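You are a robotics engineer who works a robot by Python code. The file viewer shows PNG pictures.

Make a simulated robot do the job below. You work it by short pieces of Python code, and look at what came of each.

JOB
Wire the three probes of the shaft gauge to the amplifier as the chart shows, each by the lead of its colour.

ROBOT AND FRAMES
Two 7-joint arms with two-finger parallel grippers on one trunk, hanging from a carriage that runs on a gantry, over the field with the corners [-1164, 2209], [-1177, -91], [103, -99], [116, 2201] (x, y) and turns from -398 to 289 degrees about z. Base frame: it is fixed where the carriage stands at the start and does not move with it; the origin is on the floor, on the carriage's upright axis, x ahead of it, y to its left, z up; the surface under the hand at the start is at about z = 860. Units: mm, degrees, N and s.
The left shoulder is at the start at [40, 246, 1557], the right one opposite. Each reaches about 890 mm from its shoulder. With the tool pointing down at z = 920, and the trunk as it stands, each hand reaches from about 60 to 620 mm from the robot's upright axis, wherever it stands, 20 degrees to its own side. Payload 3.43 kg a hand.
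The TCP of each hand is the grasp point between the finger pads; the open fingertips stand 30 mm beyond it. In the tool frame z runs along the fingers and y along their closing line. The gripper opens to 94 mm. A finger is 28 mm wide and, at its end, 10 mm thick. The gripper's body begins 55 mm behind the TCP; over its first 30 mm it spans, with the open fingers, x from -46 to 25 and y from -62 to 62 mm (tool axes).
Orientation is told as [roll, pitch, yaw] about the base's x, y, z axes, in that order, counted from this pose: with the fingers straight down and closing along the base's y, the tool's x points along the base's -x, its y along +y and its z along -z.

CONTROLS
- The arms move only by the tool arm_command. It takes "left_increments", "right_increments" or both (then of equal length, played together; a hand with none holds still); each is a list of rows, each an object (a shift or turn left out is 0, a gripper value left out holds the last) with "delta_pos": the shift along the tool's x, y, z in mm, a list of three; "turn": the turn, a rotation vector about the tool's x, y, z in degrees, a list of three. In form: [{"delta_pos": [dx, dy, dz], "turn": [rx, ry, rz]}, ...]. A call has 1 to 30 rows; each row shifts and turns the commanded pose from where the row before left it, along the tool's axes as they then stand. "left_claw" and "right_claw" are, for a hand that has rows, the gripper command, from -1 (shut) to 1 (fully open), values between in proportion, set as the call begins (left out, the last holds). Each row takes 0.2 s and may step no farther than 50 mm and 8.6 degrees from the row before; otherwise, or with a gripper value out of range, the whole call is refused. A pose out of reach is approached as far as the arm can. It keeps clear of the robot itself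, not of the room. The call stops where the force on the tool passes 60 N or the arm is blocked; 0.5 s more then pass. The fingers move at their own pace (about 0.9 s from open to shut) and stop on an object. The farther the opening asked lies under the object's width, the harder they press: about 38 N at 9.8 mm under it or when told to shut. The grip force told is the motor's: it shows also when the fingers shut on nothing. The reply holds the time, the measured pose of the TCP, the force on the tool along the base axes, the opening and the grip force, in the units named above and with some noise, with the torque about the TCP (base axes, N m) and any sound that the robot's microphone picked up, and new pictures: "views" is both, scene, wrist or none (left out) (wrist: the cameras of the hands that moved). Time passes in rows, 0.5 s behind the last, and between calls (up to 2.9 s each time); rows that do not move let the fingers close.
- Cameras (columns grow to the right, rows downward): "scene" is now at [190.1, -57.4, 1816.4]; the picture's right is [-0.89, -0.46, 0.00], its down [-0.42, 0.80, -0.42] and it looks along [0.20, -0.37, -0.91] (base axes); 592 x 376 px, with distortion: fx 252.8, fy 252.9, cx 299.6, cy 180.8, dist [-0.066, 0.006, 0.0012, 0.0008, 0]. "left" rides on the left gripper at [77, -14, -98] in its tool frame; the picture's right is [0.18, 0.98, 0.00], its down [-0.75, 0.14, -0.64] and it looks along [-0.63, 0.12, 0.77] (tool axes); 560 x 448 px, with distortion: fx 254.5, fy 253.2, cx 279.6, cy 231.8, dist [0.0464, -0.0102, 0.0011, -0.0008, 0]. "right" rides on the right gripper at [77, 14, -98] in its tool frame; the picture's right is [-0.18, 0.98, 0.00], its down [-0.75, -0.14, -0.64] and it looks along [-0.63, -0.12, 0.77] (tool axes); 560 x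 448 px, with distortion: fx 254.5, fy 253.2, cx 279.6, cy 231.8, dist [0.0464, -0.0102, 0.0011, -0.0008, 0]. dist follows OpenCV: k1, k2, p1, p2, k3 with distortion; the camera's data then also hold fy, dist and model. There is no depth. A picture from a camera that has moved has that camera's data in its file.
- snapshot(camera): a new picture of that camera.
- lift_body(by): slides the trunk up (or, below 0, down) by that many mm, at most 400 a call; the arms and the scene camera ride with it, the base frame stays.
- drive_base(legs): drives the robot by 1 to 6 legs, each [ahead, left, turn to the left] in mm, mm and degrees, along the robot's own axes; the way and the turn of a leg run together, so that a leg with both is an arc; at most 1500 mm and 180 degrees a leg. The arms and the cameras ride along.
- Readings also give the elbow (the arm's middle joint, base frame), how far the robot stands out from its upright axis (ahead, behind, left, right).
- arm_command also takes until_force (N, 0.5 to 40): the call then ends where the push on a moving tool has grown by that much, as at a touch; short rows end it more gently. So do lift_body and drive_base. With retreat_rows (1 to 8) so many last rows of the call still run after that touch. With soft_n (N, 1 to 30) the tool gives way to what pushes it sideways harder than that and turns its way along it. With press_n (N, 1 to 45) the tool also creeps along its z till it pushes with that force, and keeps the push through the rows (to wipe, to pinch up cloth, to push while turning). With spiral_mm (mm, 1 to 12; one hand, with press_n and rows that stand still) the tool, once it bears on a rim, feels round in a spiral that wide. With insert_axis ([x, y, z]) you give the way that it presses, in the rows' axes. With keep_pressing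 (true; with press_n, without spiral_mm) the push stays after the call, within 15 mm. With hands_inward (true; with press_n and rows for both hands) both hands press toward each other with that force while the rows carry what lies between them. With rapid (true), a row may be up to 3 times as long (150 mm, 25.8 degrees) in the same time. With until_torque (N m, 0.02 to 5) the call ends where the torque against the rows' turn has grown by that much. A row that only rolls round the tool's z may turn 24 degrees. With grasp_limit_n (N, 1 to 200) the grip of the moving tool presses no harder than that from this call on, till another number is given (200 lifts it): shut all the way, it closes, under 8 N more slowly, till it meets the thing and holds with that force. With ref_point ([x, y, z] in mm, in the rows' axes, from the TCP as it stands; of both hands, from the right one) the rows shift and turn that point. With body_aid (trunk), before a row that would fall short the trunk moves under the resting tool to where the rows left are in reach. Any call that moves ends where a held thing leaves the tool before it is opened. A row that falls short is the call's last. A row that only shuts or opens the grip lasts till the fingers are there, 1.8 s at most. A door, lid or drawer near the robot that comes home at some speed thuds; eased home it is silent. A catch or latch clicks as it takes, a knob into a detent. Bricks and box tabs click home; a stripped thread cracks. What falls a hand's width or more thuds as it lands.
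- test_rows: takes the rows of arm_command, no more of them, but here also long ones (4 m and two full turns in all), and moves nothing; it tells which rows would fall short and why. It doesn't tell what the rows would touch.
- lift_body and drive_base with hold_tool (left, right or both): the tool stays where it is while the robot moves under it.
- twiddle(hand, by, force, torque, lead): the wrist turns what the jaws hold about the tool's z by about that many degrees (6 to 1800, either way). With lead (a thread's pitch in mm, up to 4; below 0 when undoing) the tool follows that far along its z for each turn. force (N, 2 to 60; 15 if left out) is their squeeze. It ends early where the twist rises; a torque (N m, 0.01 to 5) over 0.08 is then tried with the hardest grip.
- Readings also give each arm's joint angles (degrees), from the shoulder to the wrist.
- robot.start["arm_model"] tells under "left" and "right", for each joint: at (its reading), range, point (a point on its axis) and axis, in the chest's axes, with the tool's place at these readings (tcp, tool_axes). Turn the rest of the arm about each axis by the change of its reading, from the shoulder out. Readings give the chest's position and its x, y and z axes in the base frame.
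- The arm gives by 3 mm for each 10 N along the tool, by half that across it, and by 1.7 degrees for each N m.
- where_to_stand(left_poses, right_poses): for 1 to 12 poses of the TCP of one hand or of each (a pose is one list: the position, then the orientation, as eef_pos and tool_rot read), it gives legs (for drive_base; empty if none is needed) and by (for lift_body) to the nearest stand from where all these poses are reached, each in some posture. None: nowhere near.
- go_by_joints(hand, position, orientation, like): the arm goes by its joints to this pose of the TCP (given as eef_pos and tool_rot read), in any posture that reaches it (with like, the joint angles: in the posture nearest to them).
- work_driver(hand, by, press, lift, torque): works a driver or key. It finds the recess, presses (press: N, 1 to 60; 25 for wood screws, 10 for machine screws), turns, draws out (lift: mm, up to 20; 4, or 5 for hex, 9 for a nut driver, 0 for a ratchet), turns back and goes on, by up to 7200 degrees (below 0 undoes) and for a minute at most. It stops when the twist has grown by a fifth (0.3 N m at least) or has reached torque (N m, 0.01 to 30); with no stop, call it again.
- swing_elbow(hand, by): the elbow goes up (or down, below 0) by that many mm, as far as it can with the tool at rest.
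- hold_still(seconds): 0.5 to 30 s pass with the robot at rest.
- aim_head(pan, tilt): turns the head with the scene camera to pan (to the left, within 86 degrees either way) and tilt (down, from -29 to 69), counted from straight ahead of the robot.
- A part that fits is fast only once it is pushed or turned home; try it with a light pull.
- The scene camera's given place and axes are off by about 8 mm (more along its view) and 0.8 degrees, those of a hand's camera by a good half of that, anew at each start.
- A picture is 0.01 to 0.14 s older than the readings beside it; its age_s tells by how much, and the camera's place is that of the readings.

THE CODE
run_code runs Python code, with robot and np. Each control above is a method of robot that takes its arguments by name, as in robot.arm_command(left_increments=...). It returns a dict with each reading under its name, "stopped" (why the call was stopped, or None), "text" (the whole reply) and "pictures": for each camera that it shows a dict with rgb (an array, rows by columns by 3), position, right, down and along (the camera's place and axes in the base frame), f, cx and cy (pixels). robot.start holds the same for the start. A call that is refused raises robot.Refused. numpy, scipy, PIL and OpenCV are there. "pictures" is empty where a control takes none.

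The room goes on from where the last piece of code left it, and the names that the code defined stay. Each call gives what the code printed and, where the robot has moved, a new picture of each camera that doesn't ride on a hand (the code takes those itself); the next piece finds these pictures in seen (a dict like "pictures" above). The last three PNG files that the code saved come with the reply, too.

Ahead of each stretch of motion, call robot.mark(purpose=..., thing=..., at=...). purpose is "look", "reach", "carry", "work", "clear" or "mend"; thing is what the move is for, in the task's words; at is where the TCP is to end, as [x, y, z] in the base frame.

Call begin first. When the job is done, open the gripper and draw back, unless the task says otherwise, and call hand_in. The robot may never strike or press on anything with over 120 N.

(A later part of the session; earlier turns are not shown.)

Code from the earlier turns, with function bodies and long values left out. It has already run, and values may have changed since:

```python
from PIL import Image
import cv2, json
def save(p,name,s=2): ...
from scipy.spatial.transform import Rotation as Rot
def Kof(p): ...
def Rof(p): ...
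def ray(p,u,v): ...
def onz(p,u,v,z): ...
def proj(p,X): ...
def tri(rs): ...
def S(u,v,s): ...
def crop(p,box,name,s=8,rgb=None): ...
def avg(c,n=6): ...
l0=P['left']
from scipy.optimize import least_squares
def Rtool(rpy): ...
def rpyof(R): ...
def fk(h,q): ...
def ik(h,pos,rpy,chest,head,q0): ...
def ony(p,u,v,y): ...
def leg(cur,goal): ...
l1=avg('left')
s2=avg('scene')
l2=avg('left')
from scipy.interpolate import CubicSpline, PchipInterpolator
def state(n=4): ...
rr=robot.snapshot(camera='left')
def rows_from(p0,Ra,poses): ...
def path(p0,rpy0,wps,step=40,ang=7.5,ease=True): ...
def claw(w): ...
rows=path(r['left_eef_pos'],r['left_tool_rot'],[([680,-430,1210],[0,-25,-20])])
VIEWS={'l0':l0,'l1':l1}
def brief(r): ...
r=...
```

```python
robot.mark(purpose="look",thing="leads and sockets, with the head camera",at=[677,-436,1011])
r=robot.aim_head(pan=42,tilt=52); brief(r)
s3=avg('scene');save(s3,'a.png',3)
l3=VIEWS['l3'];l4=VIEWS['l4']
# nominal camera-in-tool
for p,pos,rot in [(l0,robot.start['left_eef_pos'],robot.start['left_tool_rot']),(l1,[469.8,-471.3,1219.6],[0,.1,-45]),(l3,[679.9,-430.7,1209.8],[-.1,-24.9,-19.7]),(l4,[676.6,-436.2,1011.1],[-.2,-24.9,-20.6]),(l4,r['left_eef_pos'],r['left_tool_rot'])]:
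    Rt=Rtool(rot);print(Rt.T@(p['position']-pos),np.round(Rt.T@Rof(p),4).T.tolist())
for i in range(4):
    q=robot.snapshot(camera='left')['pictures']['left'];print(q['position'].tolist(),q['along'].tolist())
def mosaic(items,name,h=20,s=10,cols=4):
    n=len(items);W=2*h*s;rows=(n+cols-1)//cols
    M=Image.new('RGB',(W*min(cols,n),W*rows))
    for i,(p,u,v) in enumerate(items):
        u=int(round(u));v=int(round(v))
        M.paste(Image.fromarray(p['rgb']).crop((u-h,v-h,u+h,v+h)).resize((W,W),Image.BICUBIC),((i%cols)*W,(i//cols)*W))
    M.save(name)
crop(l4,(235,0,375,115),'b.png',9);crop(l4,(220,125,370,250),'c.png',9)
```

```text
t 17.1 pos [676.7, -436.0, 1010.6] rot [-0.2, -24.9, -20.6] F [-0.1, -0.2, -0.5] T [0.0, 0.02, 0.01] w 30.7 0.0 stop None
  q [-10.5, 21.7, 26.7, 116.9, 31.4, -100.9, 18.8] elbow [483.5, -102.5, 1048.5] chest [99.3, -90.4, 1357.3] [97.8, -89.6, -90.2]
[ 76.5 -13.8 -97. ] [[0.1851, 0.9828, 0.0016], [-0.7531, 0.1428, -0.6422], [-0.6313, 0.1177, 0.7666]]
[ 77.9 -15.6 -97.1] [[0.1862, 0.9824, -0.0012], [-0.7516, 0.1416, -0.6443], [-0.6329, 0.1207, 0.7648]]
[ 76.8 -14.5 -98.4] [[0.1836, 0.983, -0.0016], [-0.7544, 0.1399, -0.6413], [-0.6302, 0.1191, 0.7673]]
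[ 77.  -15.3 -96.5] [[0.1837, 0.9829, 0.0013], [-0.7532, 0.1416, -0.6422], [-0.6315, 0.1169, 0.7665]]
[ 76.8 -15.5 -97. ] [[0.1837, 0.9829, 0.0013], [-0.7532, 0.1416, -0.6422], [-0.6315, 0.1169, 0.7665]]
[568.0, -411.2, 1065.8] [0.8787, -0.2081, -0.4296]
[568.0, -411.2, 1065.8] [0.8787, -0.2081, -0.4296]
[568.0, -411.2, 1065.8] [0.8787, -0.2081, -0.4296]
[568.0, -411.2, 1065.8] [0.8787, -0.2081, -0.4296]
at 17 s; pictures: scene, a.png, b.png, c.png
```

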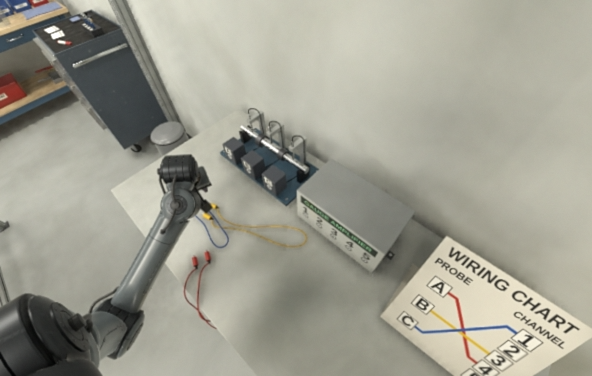

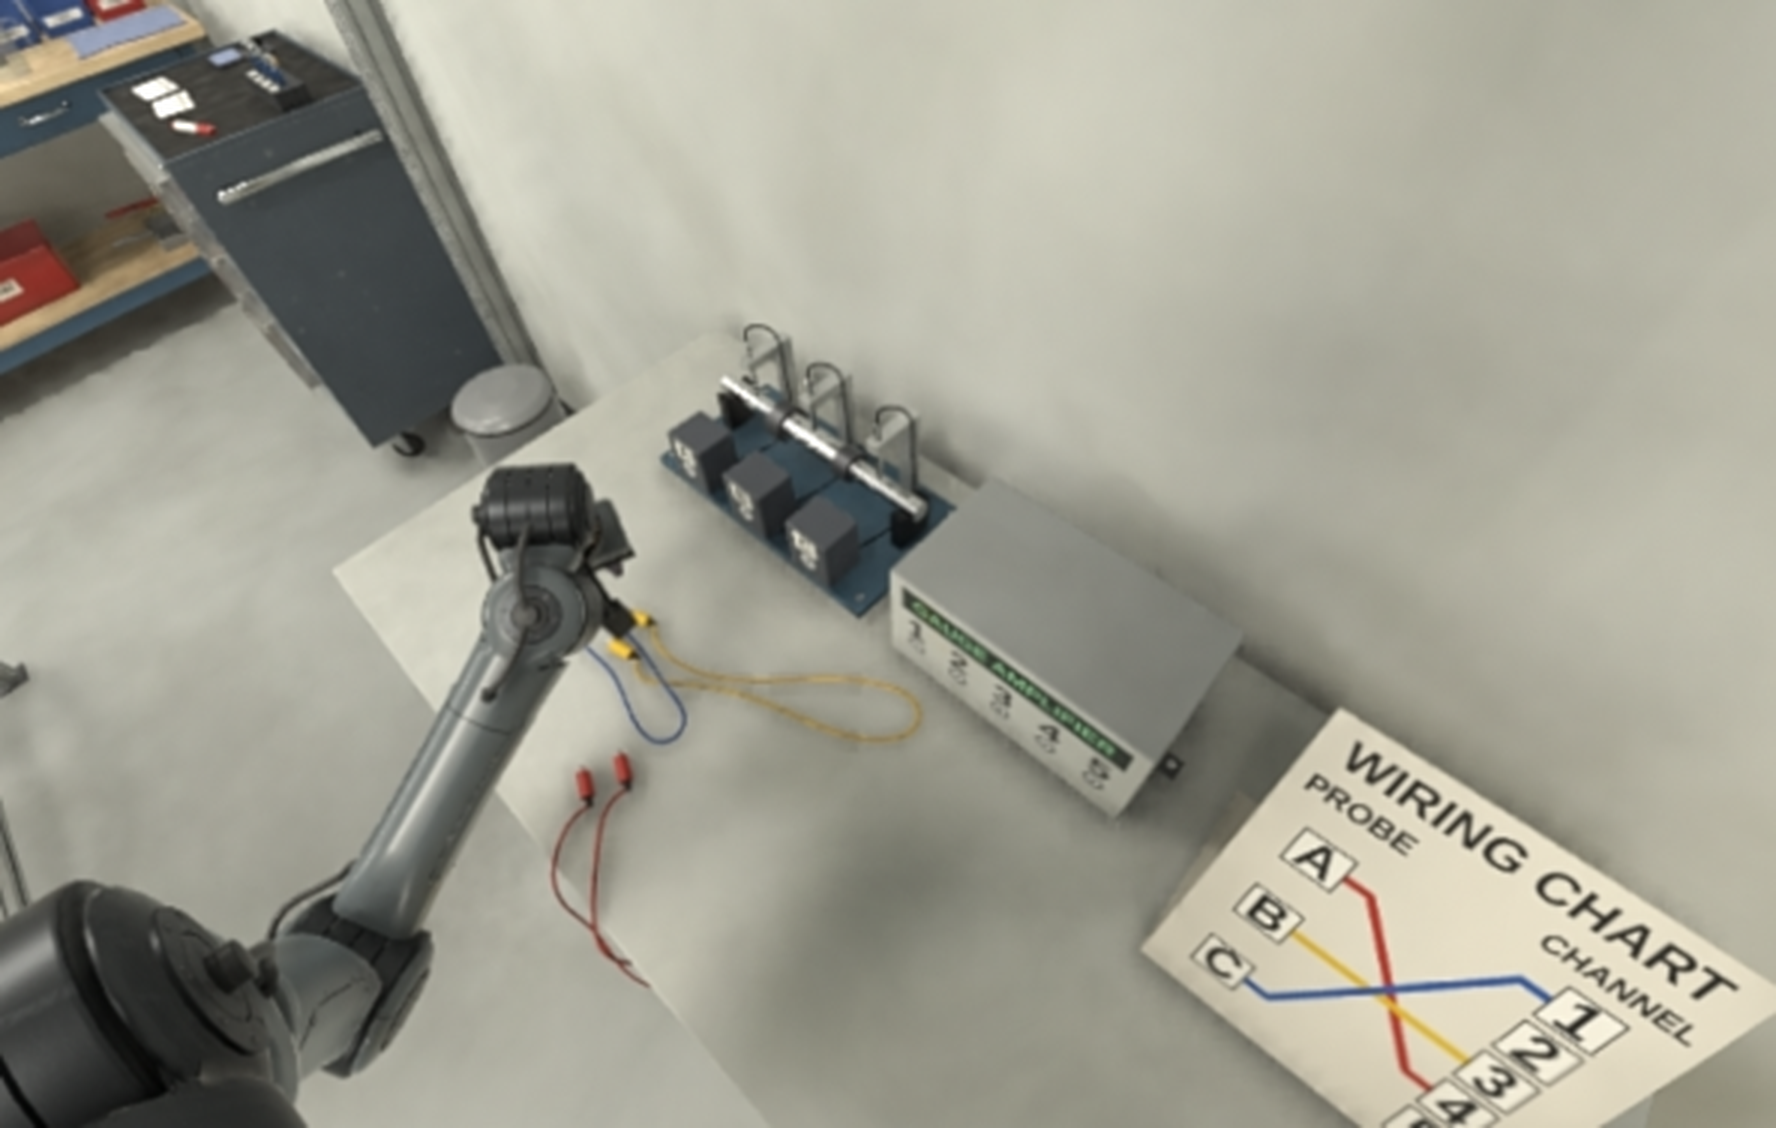

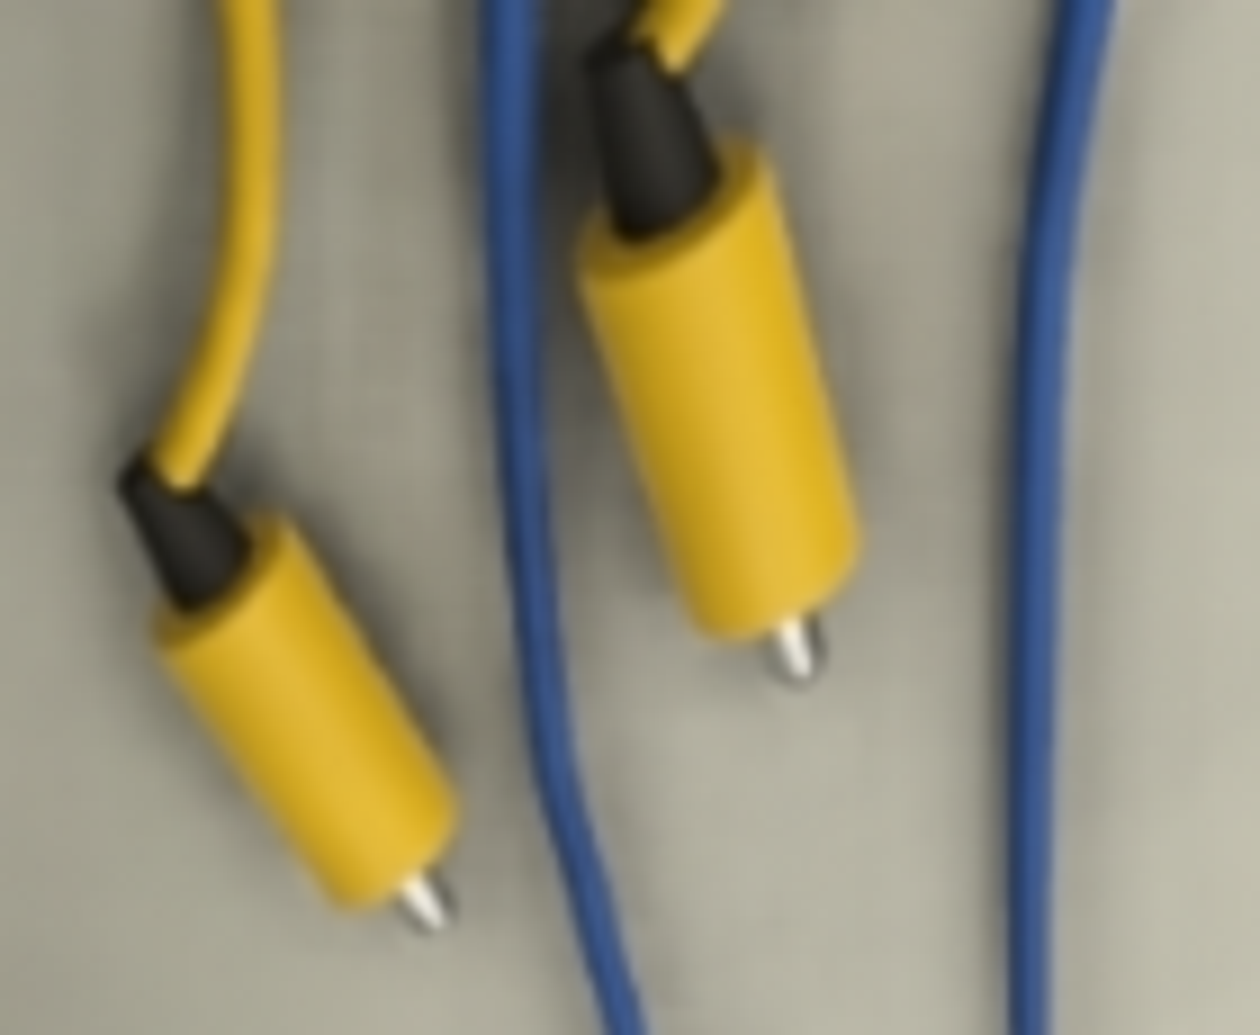

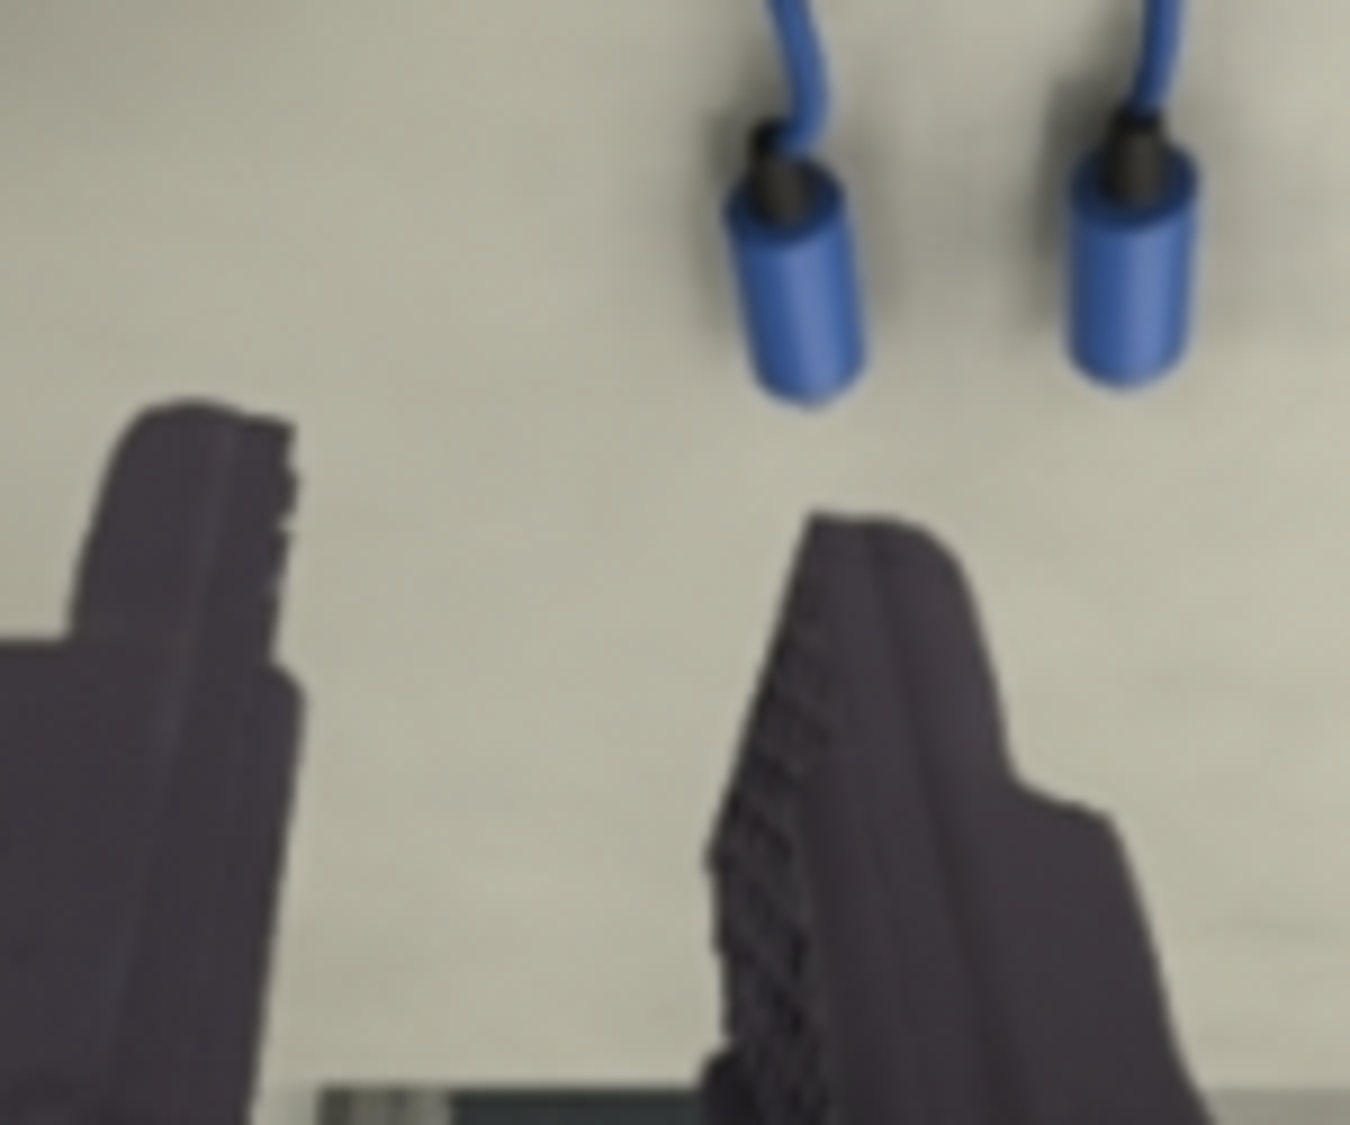

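```python
from scipy import ndimage as ndi
from scipy.spatial import ConvexHull
np.set_printoptions(precision=2,suppress=True,linewidth=170)
HE=[]
def addHE(p,pos,rot):
    Rt=Rtool(rot);HE.append((Rt.T@(p['position']-np.array(pos)),Rt.T@Rof(p)))
for p,pos,rot in [(l0,robot.start['left_eef_pos'],robot.start['left_tool_rot']),(l1,[469.8,-471.3,1219.6],[0,.1,-45]),(l2,[469.7,-471.5,1220.0],[-.1,-.1,-44.8]),(l3,[679.9,-430.7,1209.8],[-.1,-24.9,-19.7]),(l4,[676.6,-436.2,1011.1],[-.2,-24.9,-20.6]),(l4,r['left_eef_pos'],r['left_tool_rot'])]: addHE(p,pos,rot)
def nominal():
    return np.mean([h[0] for h in HE],0),Rot.from_matrix([h[1] for h in HE]).mean().as_matrix()
tN,RN=nominal();print(tN)
def orth(R): return Rot.from_matrix(R).as_matrix()
def toolpose(p):
    Rt=orth(Rof(p))@RN.T;return p['position']-Rt@tN,Rt
CAL=np.zeros(6)
def mk(p,pos,R):
    q=dict(p);q['position']=pos;q['right'],q['down'],q['along']=R.T;return q
def intool(p,cal=None):
    cal=CAL if cal is None else cal
    return mk(p,tN+cal[:3],Rot.from_rotvec(cal[3:],degrees=True).as_matrix()@RN)
def cor(p,cal=None):
    t,Rt=toolpose(p);c=intool(p,cal);return mk(p,t+Rt@c['position'],Rt@Rof(c))
def samp(img,uv): return ndi.map_coordinates(img,[uv[:,1],uv[:,0]],order=1,mode='nearest')
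def ringpix(p,u,v,y=-632,rmax=14.5):
    # centre of point symmetry of the socket in the rectified panel
    g=p['rgb'].astype(float).mean(2);c=ony(p,u,v,y)
    a=np.linspace(0,2*np.pi,48,endpoint=False);rr=np.arange(.5,rmax,.5)
    D=np.stack([np.outer(rr,np.cos(a)),np.zeros((len(rr),48)),np.outer(rr,np.sin(a))],-1)
    def f(x):
        I=samp(g,proj(p,(c+[x[0],0,x[1]]+D).reshape(-1,3))).reshape(len(rr),48);return (I[:,:24]-I[:,24:]).ravel()
    s=least_squares(f,[0,0],diff_step=None,x_scale=1,jac='3-point',loss='soft_l1',f_scale=10)
    return proj(p,c+[s.x[0],0,s.x[1]])[0]
def C(u,v,box,s): return (box[0]+(u+.5)/s-.5,box[1]+(v+.5)/s-.5)
OBS=[]
for vn,n,uv in [('l1','C',C(411,378,(190,150),8)),('l1','B',C(673,665,(190,150),8)),('l1','A',C(885,899,(190,150),8)),('l1','1',S(340,240,2)),('l1','2',S(275,168,2)),('l1','3',S(198,83,2)),('l3','A',S(358,178,2)),('l4','A',S(300,397,2)),('l4','B',S(136,254,2))]:
    w=ringpix(VIEWS[vn],*uv);print(vn,n,np.array(uv),w);OBS.append((vn,n,w))
items=[(l1,*S(988,493,2)),(l3,*S(812,327,2)),(l4,*S(853,491,2)),(l3,*S(389,226,2)),(l4,*S(348,412,2)),(l1,*S(616,542,2)),(l0,*S(874,452,2)),(l3,*S(932,378,2)),(l4,*S(961,422,2))]
print([(int(round(u))-20,int(round(v))-20) for _,u,v in items])
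mosaic(items,'a.png',cols=3)
FING=[((1,-93.9/2),C(668,132,(110,145),8)),((-1,-93.9/2),C(681,478,(110,145),8)),((1,93.9/2),C(265,126,(330,175),8)),((-1,93.9/2),C(130,410,(330,175),8)),((1,-30.7/2),C(298,424,(220,125),9)),((1,30.7/2),C(811,511,(220,125),9)),((-1,30.7/2),C(705,855,(220,125),9))]
c=intool(l4)
for (sx,y),uv in FING:
    print(sx,y,np.array(uv),proj(c,[14*sx,y,30])[0],onz(c,*uv,30))
```

```text
[ 77.12 -15.04 -97.22]
l1 C [240.94 196.81] [240.95 196.92]
l1 B [273.69 232.69] [273.77 233.13]
l1 A [300.19 261.94] [300.07 262.37]
l1 1 [169.75 119.75] [170.44 119.2 ]
l1 2 [137.25  83.75] [138.07  83.73]
l1 3 [98.75 41.25] [99.21 41.1 ]
l3 A [178.75  88.75] [178.98  88.32]
l4 A [149.75 198.25] [150.22 198.03]
l4 B [ 67.75 126.75] [ 68.01 127.22]
[(474, 226), (386, 143), (406, 225), (174, 93), (154, 186), (288, 251), (417, 206), (446, 169), (460, 191)]
1 -46.95 [193.06 161.06] [196.9  157.88] [ 11.82 -48.96  30.  ]
-1 -46.95 [194.69 204.31] [198.03 202.19] [-15.91 -48.91  30.  ]
1 46.95 [362.69 190.31] [366.7  187.13] [11.64 45.55 30.  ]
-1 46.95 [345.81 225.81] [348.88 225.07] [-14.94  45.25  30.  ]
1 -15.35 [252.67 171.67] [257.34 168.53] [ 11.7 -17.6  30. ]
1 15.35 [309.67 181.33] [312.52 178.03] [11.73 14.33 30.  ]
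-1 15.35 [297.89 219.56] [300.51 217.77] [-15.67  14.07  30.  ]
at 17 s; pictures: a.png
```

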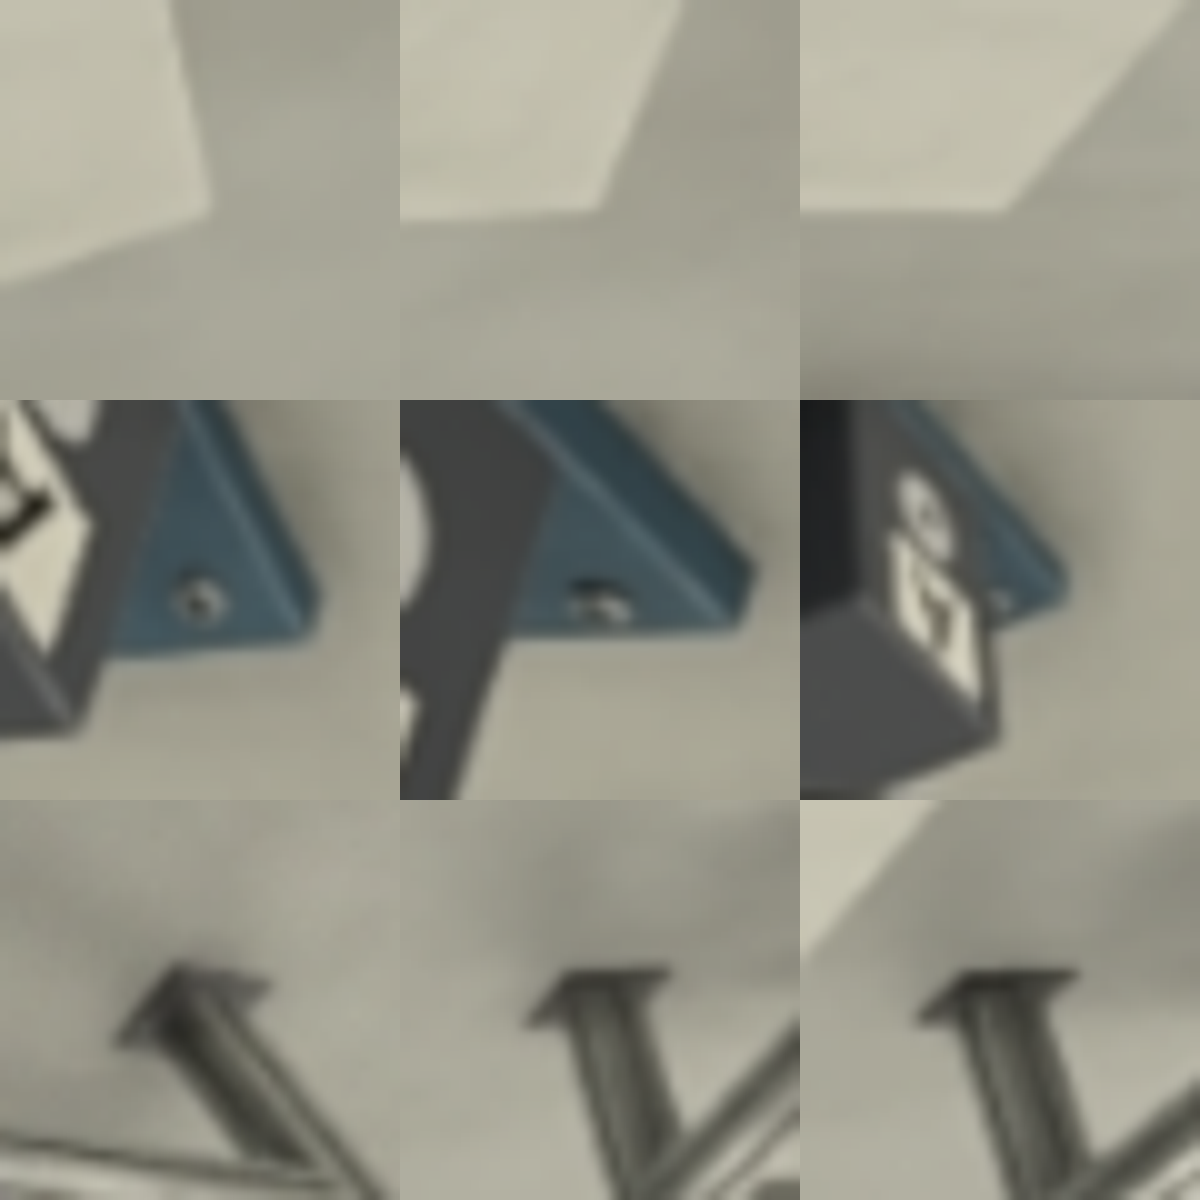

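```python
OBS+= [('l1','tc',C(214,212,(474,226),10)),('l3','tc',C(198,209,(386,143),10)),('l4','tc',C(206,213,(406,225),10)),
 ('l0','f1',C(110,247,(417,206),10)),('l3','f1',C(122,227,(446,169),10)),('l4','f1',C(112,225,(460,191),10)),
 ('l0','f2',C(277,184,(417,206),10)),('l3','f2',C(276,166,(446,169),10)),('l4','f2',C(284,169,(460,191),10))]
def chroma(p,col):
    f=p['rgb'].astype(float);R,G,B=f[...,0],f[...,1],f[...,2]
    return {'b':B-R,'y':(R+G)/2-B,'r':R-G}[col]
def axis(yaw,pit=0): 
    y,q=np.radians([yaw,pit]);return np.array([np.cos(y)*np.cos(q),np.sin(y)*np.cos(q),np.sin(q)])
def circ(c,a,R,n=60):
    e1=np.cross(a,[0.05,0.1,1]);e1/=np.linalg.norm(e1);e2=np.cross(a,e1);t=np.linspace(0,2*np.pi,n,endpoint=False)
    return c+R*(np.outer(np.cos(t),e1)+np.outer(np.sin(t),e2))
def hull(p,c,a,R,L):
    uv=proj(p,np.r_[circ(c+a*L/2,a,R),circ(c-a*L/2,a,R)]);return uv,ConvexHull(uv)
def sdist(p,c,a,R,L,E):
    uv,H=hull(p,c,a,R,L);return (E@H.equations[:,:2].T+H.equations[:,2]).max(1)
def edges(p,col,c,a,R,L,w=4,mind=22):
    ch=chroma(p,col);uv,H=hull(p,c,a,R,L);V=uv[H.vertices];V=np.r_[V,V[:1]]
    s=np.r_[0,np.cumsum(np.linalg.norm(np.diff(V,axis=0),axis=1))];out=[]
    tail=ConvexHull(proj(p,np.r_[circ(c-a*L/2,a,R*.8),circ(c-a*(L/2+12),a,4)])).equations
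    for t in np.arange(0,s[-1],1.):
        i=np.searchsorted(s,t,'right')-1;d=(V[i+1]-V[i])/(s[i+1]-s[i]);x=V[i]+d*(t-s[i]);n=np.array([d[1],-d[0]])
        if (tail[:,:2]@x+tail[:,2]).max()<1.5 or not(3<x[0]<556 and 3<x[1]<444): continue
        k=np.arange(-w,w+.01,.25);I=samp(ch,x+np.outer(k,n));g=-ndi.gaussian_filter1d(I,3,order=1,mode='nearest');j=g.argmax()
        if I[max(j-8,0)]-I[min(j+8,len(k)-1)]<mind or j in(0,len(k)-1): continue
        m=(abs(k-k[j])<1.6)*np.clip(g,0,None);out.append(x+n*(m@k)/m.sum())
    return np.array(out)
PL={'b1':[786,-439,1],'b2':[787,-399.5,2.5],'y1':[674,-424,15],'y2':[690,-463,20],'r1':[557,-340,-24],'r2':[573,-303,-24]}
VIS={'l0':['b1','b2','y1','r1','r2'],'l1':['b2','y1','y2','r1','r2'],'l3':['b1','b2'],'l4':['b1','b2','y1','y2']}
ZP,PR,PLEN=865.,7.,28.
PTS={}
def bundle(w):
    global CAL,ZP,PR,PLEN,FW
    E={(v,n):edges(cor(VIEWS[v]),n[0],np.r_[PL[n][:2],ZP],axis(PL[n][2]),PR,PLEN,w) for v in VIS for n in VIS[v]}
    names=[n for n in sorted(set(o[1] for o in OBS)) if sum(o[1]==n for o in OBS)>1]
    X0=[tri([ray(cor(VIEWS[v]),*uv) for v,m,uv in OBS if m==n])[0] for n in names]
    pn=list(PL)
    x0=np.r_[CAL,ZP,PR,PLEN,14,np.ravel([PL[n] for n in pn]),np.ravel(X0)]
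    def f(x,verb=False):
        cal=x[:6];z,R,L,fw=x[6:10];pl=dict(zip(pn,x[10:10+3*len(pn)].reshape(-1,3)));X=dict(zip(names,x[10+3*len(pn):].reshape(-1,3)))
        cs={v:cor(VIEWS[v],cal) for v in VIEWS};res=[cal[:3]/3,cal[3:]/.4,[(fw-14)/.5]]
        for (v,n),e in E.items():
            if len(e)<8: continue
            d=sdist(cs[v],np.r_[pl[n][:2],z],axis(pl[n][2]),R,L,e);res.append(d/.8)
            if verb: print(v,n,len(e),round(d.mean(),2),round(d.std(),2),end=' | ')
        for v,n,uv in OBS:
            if n in X:
                d=proj(cs[v],X[n])[0]-uv;res.append(d/.25)
                if verb: print(v,n,d,end=' | ')
        c=intool(l4,cal)
        for (sx,y),uv in FING:
            d=proj(c,[fw*sx,y*(1+.3/abs(y)),30])[0]-uv;res.append(d/.7)
            if verb: print('F',d,end=' | ')
        return np.concatenate(res)
    s=least_squares(f,x0,loss='soft_l1',max_nfev=25);x=s.x
    CAL=x[:6];ZP,PR,PLEN,FW=x[6:10]
    for i,n in enumerate(pn): PL[n]=x[10+3*i:13+3*i]
    PTS.update(zip(names,x[10+3*len(pn):].reshape(-1,3)))
    return s,f
for w in (7,4,3): s,f=bundle(w)
f(s.x,True);print();print(CAL,ZP,PR,PLEN,FW);print('sd',np.sqrt(np.diag(np.linalg.inv(s.jac.T@s.jac)))[:13]);print(PL);print(PTS)
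def overlay(p,curves,box,name,s=8):
    im=np.array(Image.fromarray(p['rgb']).crop(box).resize(((box[2]-box[0])*s,(box[3]-box[1])*s),Image.BICUBIC))
    for X,col in curves:
        uv=((proj(p,X)-box[:2]+.5)*s-.5).round().astype(np.int32)
        if len(uv)==1: cv2.drawMarker(im,tuple(int(k) for k in uv[0]),col,cv2.MARKER_CROSS,14,1)
        else: cv2.polylines(im,[uv],True,col,1,cv2.LINE_AA)
    Image.fromarray(im).save(name)
PIN=10
def plugcurves(c,a,col=(0,255,0)): return [(circ(c+a*PLEN/2,a,PR),col),(circ(c-a*PLEN/2,a,PR),col),(c+a*(PLEN/2+PIN),(255,0,255)),(c-a*(PLEN/2+10),(0,255,255))]
overlay(cor(l4),sum([plugcurves(np.r_[PL[n][:2],ZP],axis(PL[n][2])) for n in VIS['l4']],[]),(235,0,375,180),'a.png',8)
for n in 'C123':
    print(n,ony(cor(l1),*[uv for v,m,uv in OBS if m==n][0],PTS['B'][1]))
```

```text
l0 b1 41 0.1 0.35 | l0 b2 38 0.16 0.31 | l0 y1 57 -0.01 0.38 | l0 r1 58 0.07 0.17 | l0 r2 54 0.07 0.2 | l1 b2 29 -0.27 0.34 | l1 y1 35 -0.29 0.52 | l1 y2 33 -0.31 0.37 | l1 r1 54 -0.01 0.15 | l1 r2 58 0.04 0.25 | l3 b1 57 0.07 0.31 | l3 b2 59 0.17 0.55 | l4 b1 56 -0.24 0.34 | l4 b2 60 -0.21 0.58 | l4 y1 122 0.11 0.42 | l4 y2 95 -0.02 0.14 | l1 B [ 0.99 -0.01] | l1 A [ 0.33 -0.02] | l3 A [0.51 0.01] | l4 A [-0.25  0.05] | l4 B [-0.11  0.12] | l1 tc [-0.28  0.18] | l3 tc [-0.03  0.01] | l4 tc [ 1.78 -0.62] | l0 f1 [10.98 -0.22] | l3 f1 [-42.   -98.46] | l4 f1 [ -59.85 -164.09] | l0 f2 [4.64 2.3 ] | l3 f2 [ -44.67 -100.75] | l4 f2 [ -65.65 -167.38] | F [1.34 0.15] | F [ 1.04 -0.9 ] | F [-4.06 -1.03] | F [-3.35 -0.19] | F [-0.26 -0.34] | F [-3.17 -0.76] | F [-2.23 -0.99] | 
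[ 3.69  2.46 -4.84  0.09  0.3   0.04] 873.2138415071836 6.969269249633429 32.44834653944862 13.938377063457178
sd [  0.29   0.36   0.61   0.05   0.07   0.04   1.05   0.04 280.86   0.25 140.38   4.48   0.7 ]
{'b1': array([ 772.93, -433.31,    1.83]), 'b2': array([ 773.46, -394.3 ,    1.51]), 'y1': array([ 664.69, -419.71,   13.8 ]), 'y2': array([ 684.11, -457.38,   20.84]), 'r1': array([ 548.94, -334.24,  -24.24]), 'r2': array([ 564.72, -298.02,  -24.55])}
{'A': array([ 793.36, -629.73,  906.23]), 'B': array([ 684.29, -627.05,  907.71]), 'f1': array([   6.02, -652.69, 2002.14]), 'f2': array([  24.16, -681.29, 2007.12]), 'tc': array([1056.58, -234.79,  856.89])}
C [ 573.46 -627.05  910.15]
1 [ 407.55 -627.05  908.13]
2 [ 351.65 -627.05  907.79]
3 [ 295.62 -627.05  907.23]
at 17 s; pictures: a.png
```

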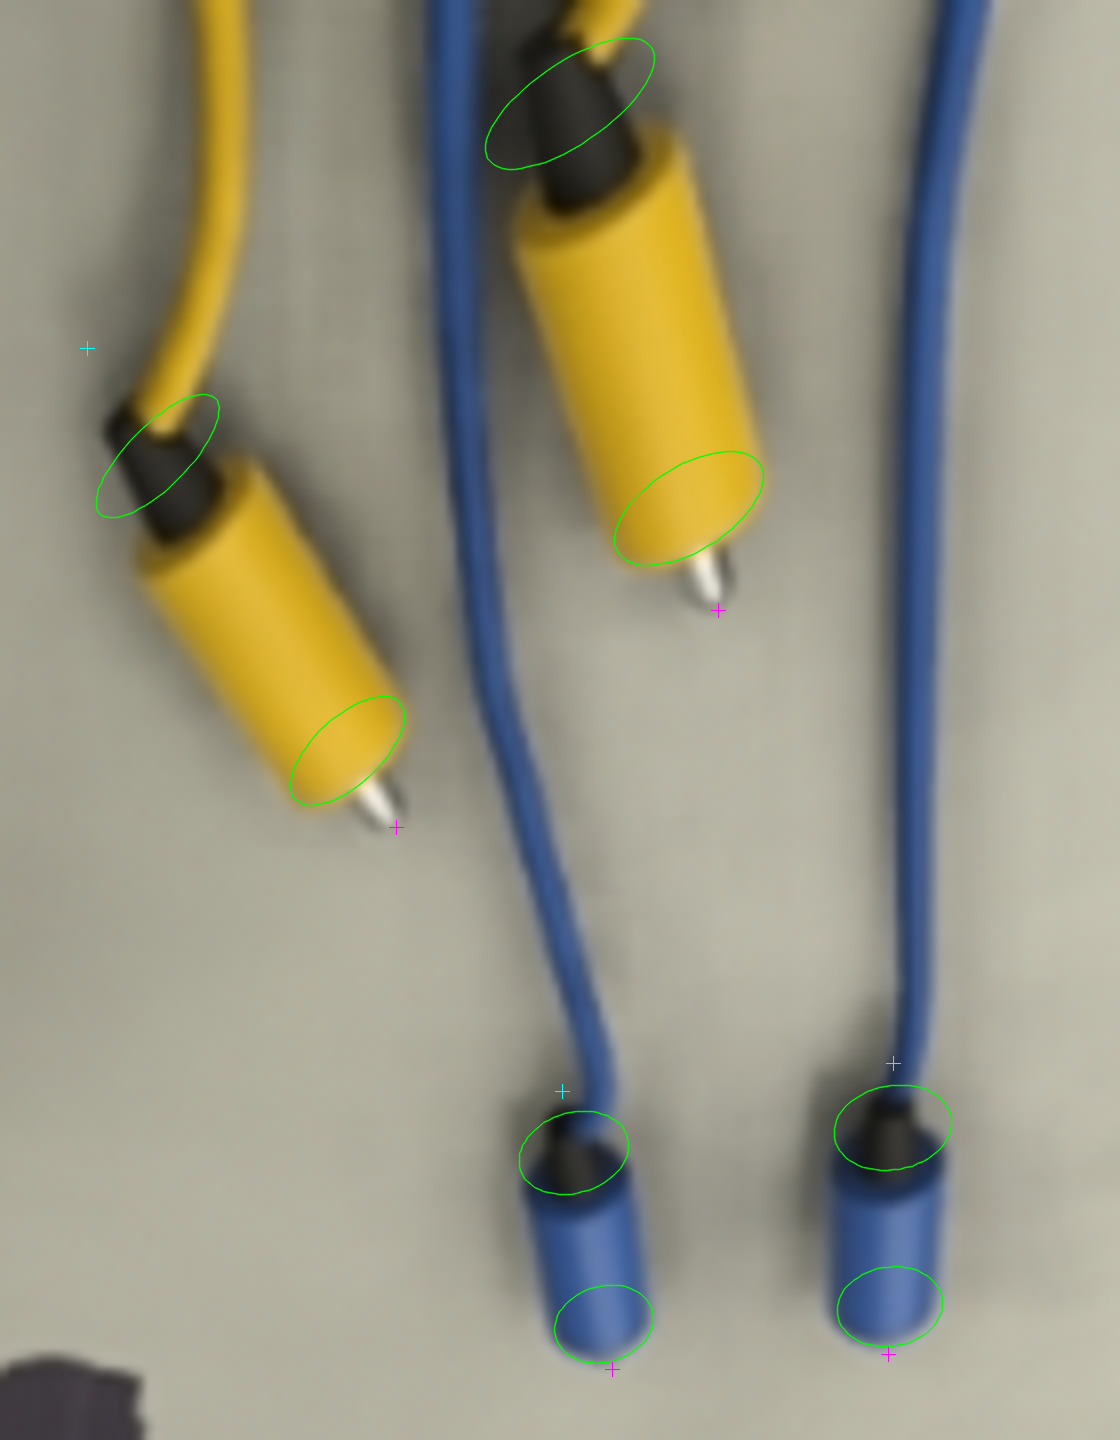

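```python
OBS=[o for o in OBS if o[1] not in('f1','f2')]
PL={'b1':[787,-439,1],'b2':[787,-399.5,2.5],'y1':[676,-425,15],'y2':[696,-463,20],'r1':[557,-340,-24],'r2':[573,-303,-24]}
CAL=np.zeros(6);ZP,PR,PLEN=865.,7.,26.
def bundle(w):
    global CAL,ZP,PR,FW
    E={(v,n):edges(cor(VIEWS[v]),n[0],np.r_[PL[n][:2],ZP],axis(PL[n][2]),PR,PLEN,w) for v in VIS for n in VIS[v]}
    names=[n for n in sorted(set(o[1] for o in OBS)) if sum(o[1]==n for o in OBS)>1]
    X0=[tri([ray(cor(VIEWS[v]),*uv) for v,m,uv in OBS if m==n])[0] for n in names]
    pn=list(PL)
    x0=np.r_[CAL,ZP,PR,0.3,14,np.ravel([PL[n] for n in pn]),np.ravel(X0)]
    def f(x,verb=False):
        cal=x[:6];z,R,dw,fw=x[6:10];pl=dict(zip(pn,x[10:10+3*len(pn)].reshape(-1,3)));X=dict(zip(names,x[10+3*len(pn):].reshape(-1,3)))
        cs={v:cor(VIEWS[v],cal) for v in VIEWS};res=[cal[:3]/3,cal[3:]/.4,[(fw-14)/.5,dw/.5]]
        for (v,n),e in E.items():
            if len(e)<8: continue
            d=sdist(cs[v],np.r_[pl[n][:2],z],axis(pl[n][2]),R,PLEN,e);res.append(d/1.)
            if verb: print(v,n,len(e),round(d.mean(),2),round(d.std(),2),end=' | ')
        for v,n,uv in OBS:
            if n in X:
                d=proj(cs[v],X[n])[0]-uv;res.append(d/.25)
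                if verb: print(v,n,d,end=' | ')
        c=intool(l4,cal)
        for (sx,y),uv in FING:
            d=proj(c,[fw*sx,y*(1+dw/abs(y)),30])[0]-uv;res.append(d/.7)
            if verb: print('F',d,end=' | ')
        return np.concatenate(res)
    s=least_squares(f,x0,loss='soft_l1',max_nfev=40);x=s.x
    CAL=x[:6];ZP,PR,_,FW=x[6:10]
    for i,n in enumerate(pn): PL[n]=x[10+3*i:13+3*i]
    PTS.update(zip(names,x[10+3*len(pn):].reshape(-1,3)))
    return s,f
PTS={}
for w in (8,5,3,3): s,f=bundle(w)
f(s.x,True);print();print(s.x[:10]);print('sd',np.sqrt(np.diag(np.linalg.inv(s.jac.T@s.jac)))[:13]);print(PL);print(PTS)
overlay(cor(l4),sum([plugcurves(np.r_[PL[n][:2],ZP],axis(PL[n][2])) for n in VIS['l4']],[]),(235,0,375,180),'a.png',8)
overlay(cor(l1),sum([plugcurves(np.r_[PL[n][:2],ZP],axis(PL[n][2])) for n in VIS['l1']],[]),(365,45,430,105),'b.png',12)
for n in 'C123':
    print(n,ony(cor(l1),*[uv for v,m,uv in OBS if m==n][0],PTS['B'][1]))
```

```text
l0 b1 35 -0.03 0.3 | l0 b2 33 0.0 0.26 | l0 y1 49 0.08 0.2 | l0 r1 55 0.02 0.19 | l0 r2 48 -0.01 0.18 | l1 b2 25 -0.22 0.21 | l1 y1 30 -0.2 0.34 | l1 y2 28 -0.22 0.22 | l1 r1 48 -0.05 0.19 | l1 r2 50 0.01 0.2 | l3 b1 51 -0.03 0.49 | l3 b2 52 0.01 0.58 | l4 b1 48 -0.13 0.32 | l4 b2 51 -0.05 0.45 | l4 y1 110 0.09 0.18 | l4 y2 92 0.01 0.13 | l1 B [-0.02 -0.03] | l1 A [ 0.06 -0.24] | l3 A [-0.26  0.05] | l4 A [0.09 0.04] | l4 B [0.   0.01] | l1 tc [-0.14  0.03] | l3 tc [-0.22  0.12] | l4 tc [ 1.45 -0.06] | F [0.05 0.25] | F [-0.09 -0.25] | F [-0.59 -0.24] | F [-0.61  0.78] | F [-0.46 -0.08] | F [-0.27 -0.02] | F [0.1 0. ] | 
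[  3.66   1.04  -2.11  -0.2   -0.11  -0.08 867.54   7.08   0.96  13.96]
sd [0.27 0.22 0.59 0.04 0.06 0.04 1.06 0.05 0.22 0.2  1.37 0.29 1.14]
{'b1': array([ 783.33, -434.34,    1.29]), 'b2': array([ 783.89, -394.66,    1.08]), 'y1': array([ 672.54, -420.18,   13.34]), 'y2': array([ 692.38, -458.22,   20.91]), 'r1': array([ 556.17, -336.01,  -24.1 ]), 'r2': array([ 572.07, -299.69,  -24.27])}
{'A': array([ 798.88, -632.55,  903.46]), 'B': array([ 689.37, -632.28,  902.82]), 'tc': array([1059.33, -234.69,  859.2 ])}
C [ 579.81 -632.28  901.23]
1 [ 410.69 -632.28  898.4 ]
2 [ 353.83 -632.28  897.79]
3 [ 296.9  -632.28  896.96]
at 17 s; pictures: a.png, b.png
```

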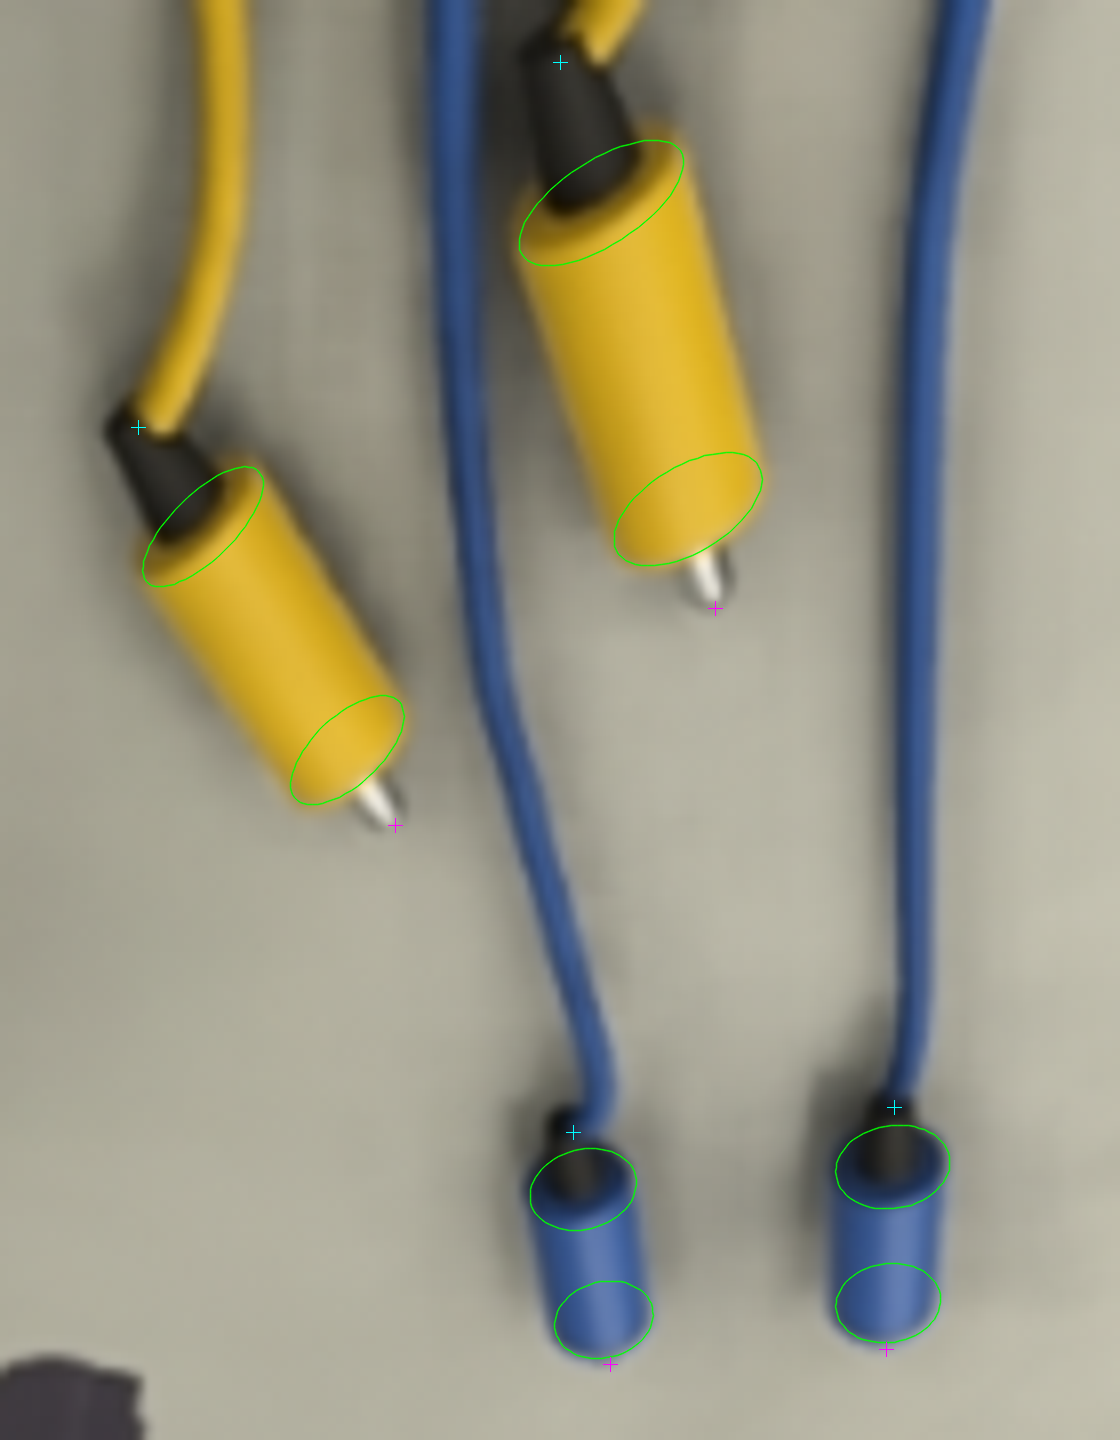

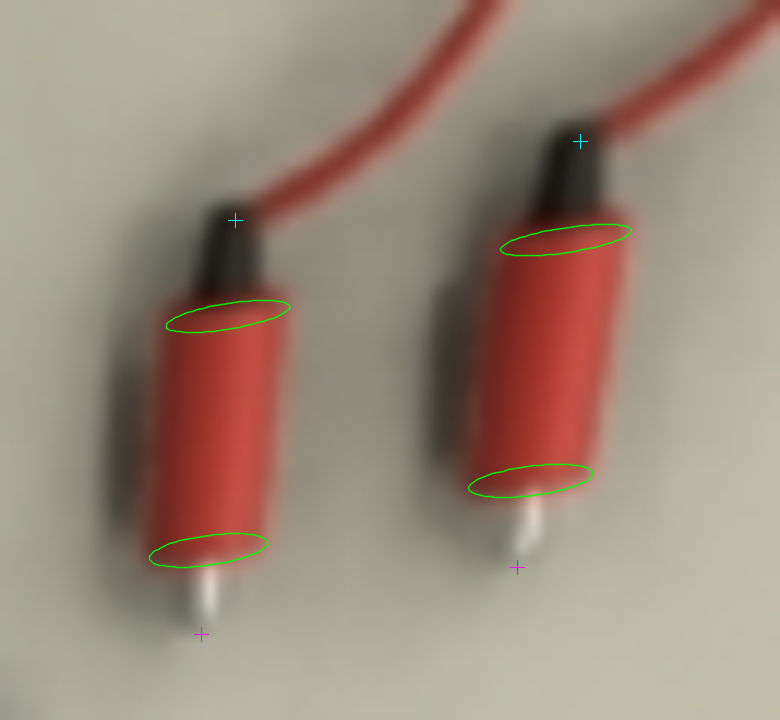

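```python
for n in PL: PL[n][:2]-=0.75*axis(PL[n][2])[:2]
PLEN=27.5;PIN=9.5;TH=23.;ZT=ZP-PR
def grasp_pose(pl,th=TH,back=2.5,clear=1.0):
    a=axis(pl[2]);F=np.r_[pl[:2],ZT]+a*PLEN/2;rpy=np.array([0,-th,pl[2]])
    fc=F-back*a+[0,0,clear+28*np.sin(np.radians(th))]
    return fc-Rtool(rpy)@[-14,0,30],rpy
def look(name=None,n=5):
    p=avg('left',n)
    if name: VIEWS[name]=p
    return p
def now():
    t,R=toolpose(robot.snapshot(camera='left')['pictures']['left']);return t,rpyof(R)
LOG=[]
def go(wps,step=40,ang=7.5,w=None,ease=True,test=True,**k):
    global r
    t,e=now();rows=path(t,e,wps,step,ang,ease)
    if test:
        tx=robot.test_rows(left_increments=rows)['text']
        if 'every row is in reach' not in tx: raise RuntimeError(tx)
    if w is not None: k['left_claw']=claw(w)
    r=robot.arm_command(left_increments=rows,**k);brief(r)
    t,e=now();print('  cam pose',t,e,'err',t-wps[-1][0],e-wps[-1][1]);LOG.append((t,e,r['left_eef_pos'],r['left_tool_rot']))
    return r
g,ge=grasp_pose(PL['b1']);print(g,ge)
robot.mark(purpose="reach",thing="blue lead's first plug",at=g.tolist())
go([(g+[-6,0,24],ge)],step=35)
l5=look('l5')
overlay(cor(l5),sum([plugcurves(np.r_[PL[n][:2],ZP],axis(PL[n][2])) for n in ['b1','b2']],[]),(220,90,390,240),'b.png',7);save(l5,'a.png')
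```

```text
[ 769.22 -434.66  894.55] [  0.   -23.     1.29]
t 18.7 pos [762.5, -432.6, 918.9] rot [-0.2, -22.9, 1.6] F [1.0, 0.5, 0.2] T [0.01, 0.0, -0.04] w 30.7 0.1 stop None
  q [-1.5, 22.1, 29.3, 90.6, 35.5, -89.4, 27.6] elbow [487.2, -153.8, 1048.5] chest [99.3, -90.5, 1357.3] [97.8, -89.6, -90.2]
  * left joints allow a turn about the tool's z of: [340.0, -190.0]
  cam pose [ 761.23 -431.73  919.48] [ -0.18 -22.99   1.6 ] err [-1.99  2.94  0.94] [-0.18  0.01  0.31]
at 19 s; pictures: scene, b.png, a.png
```

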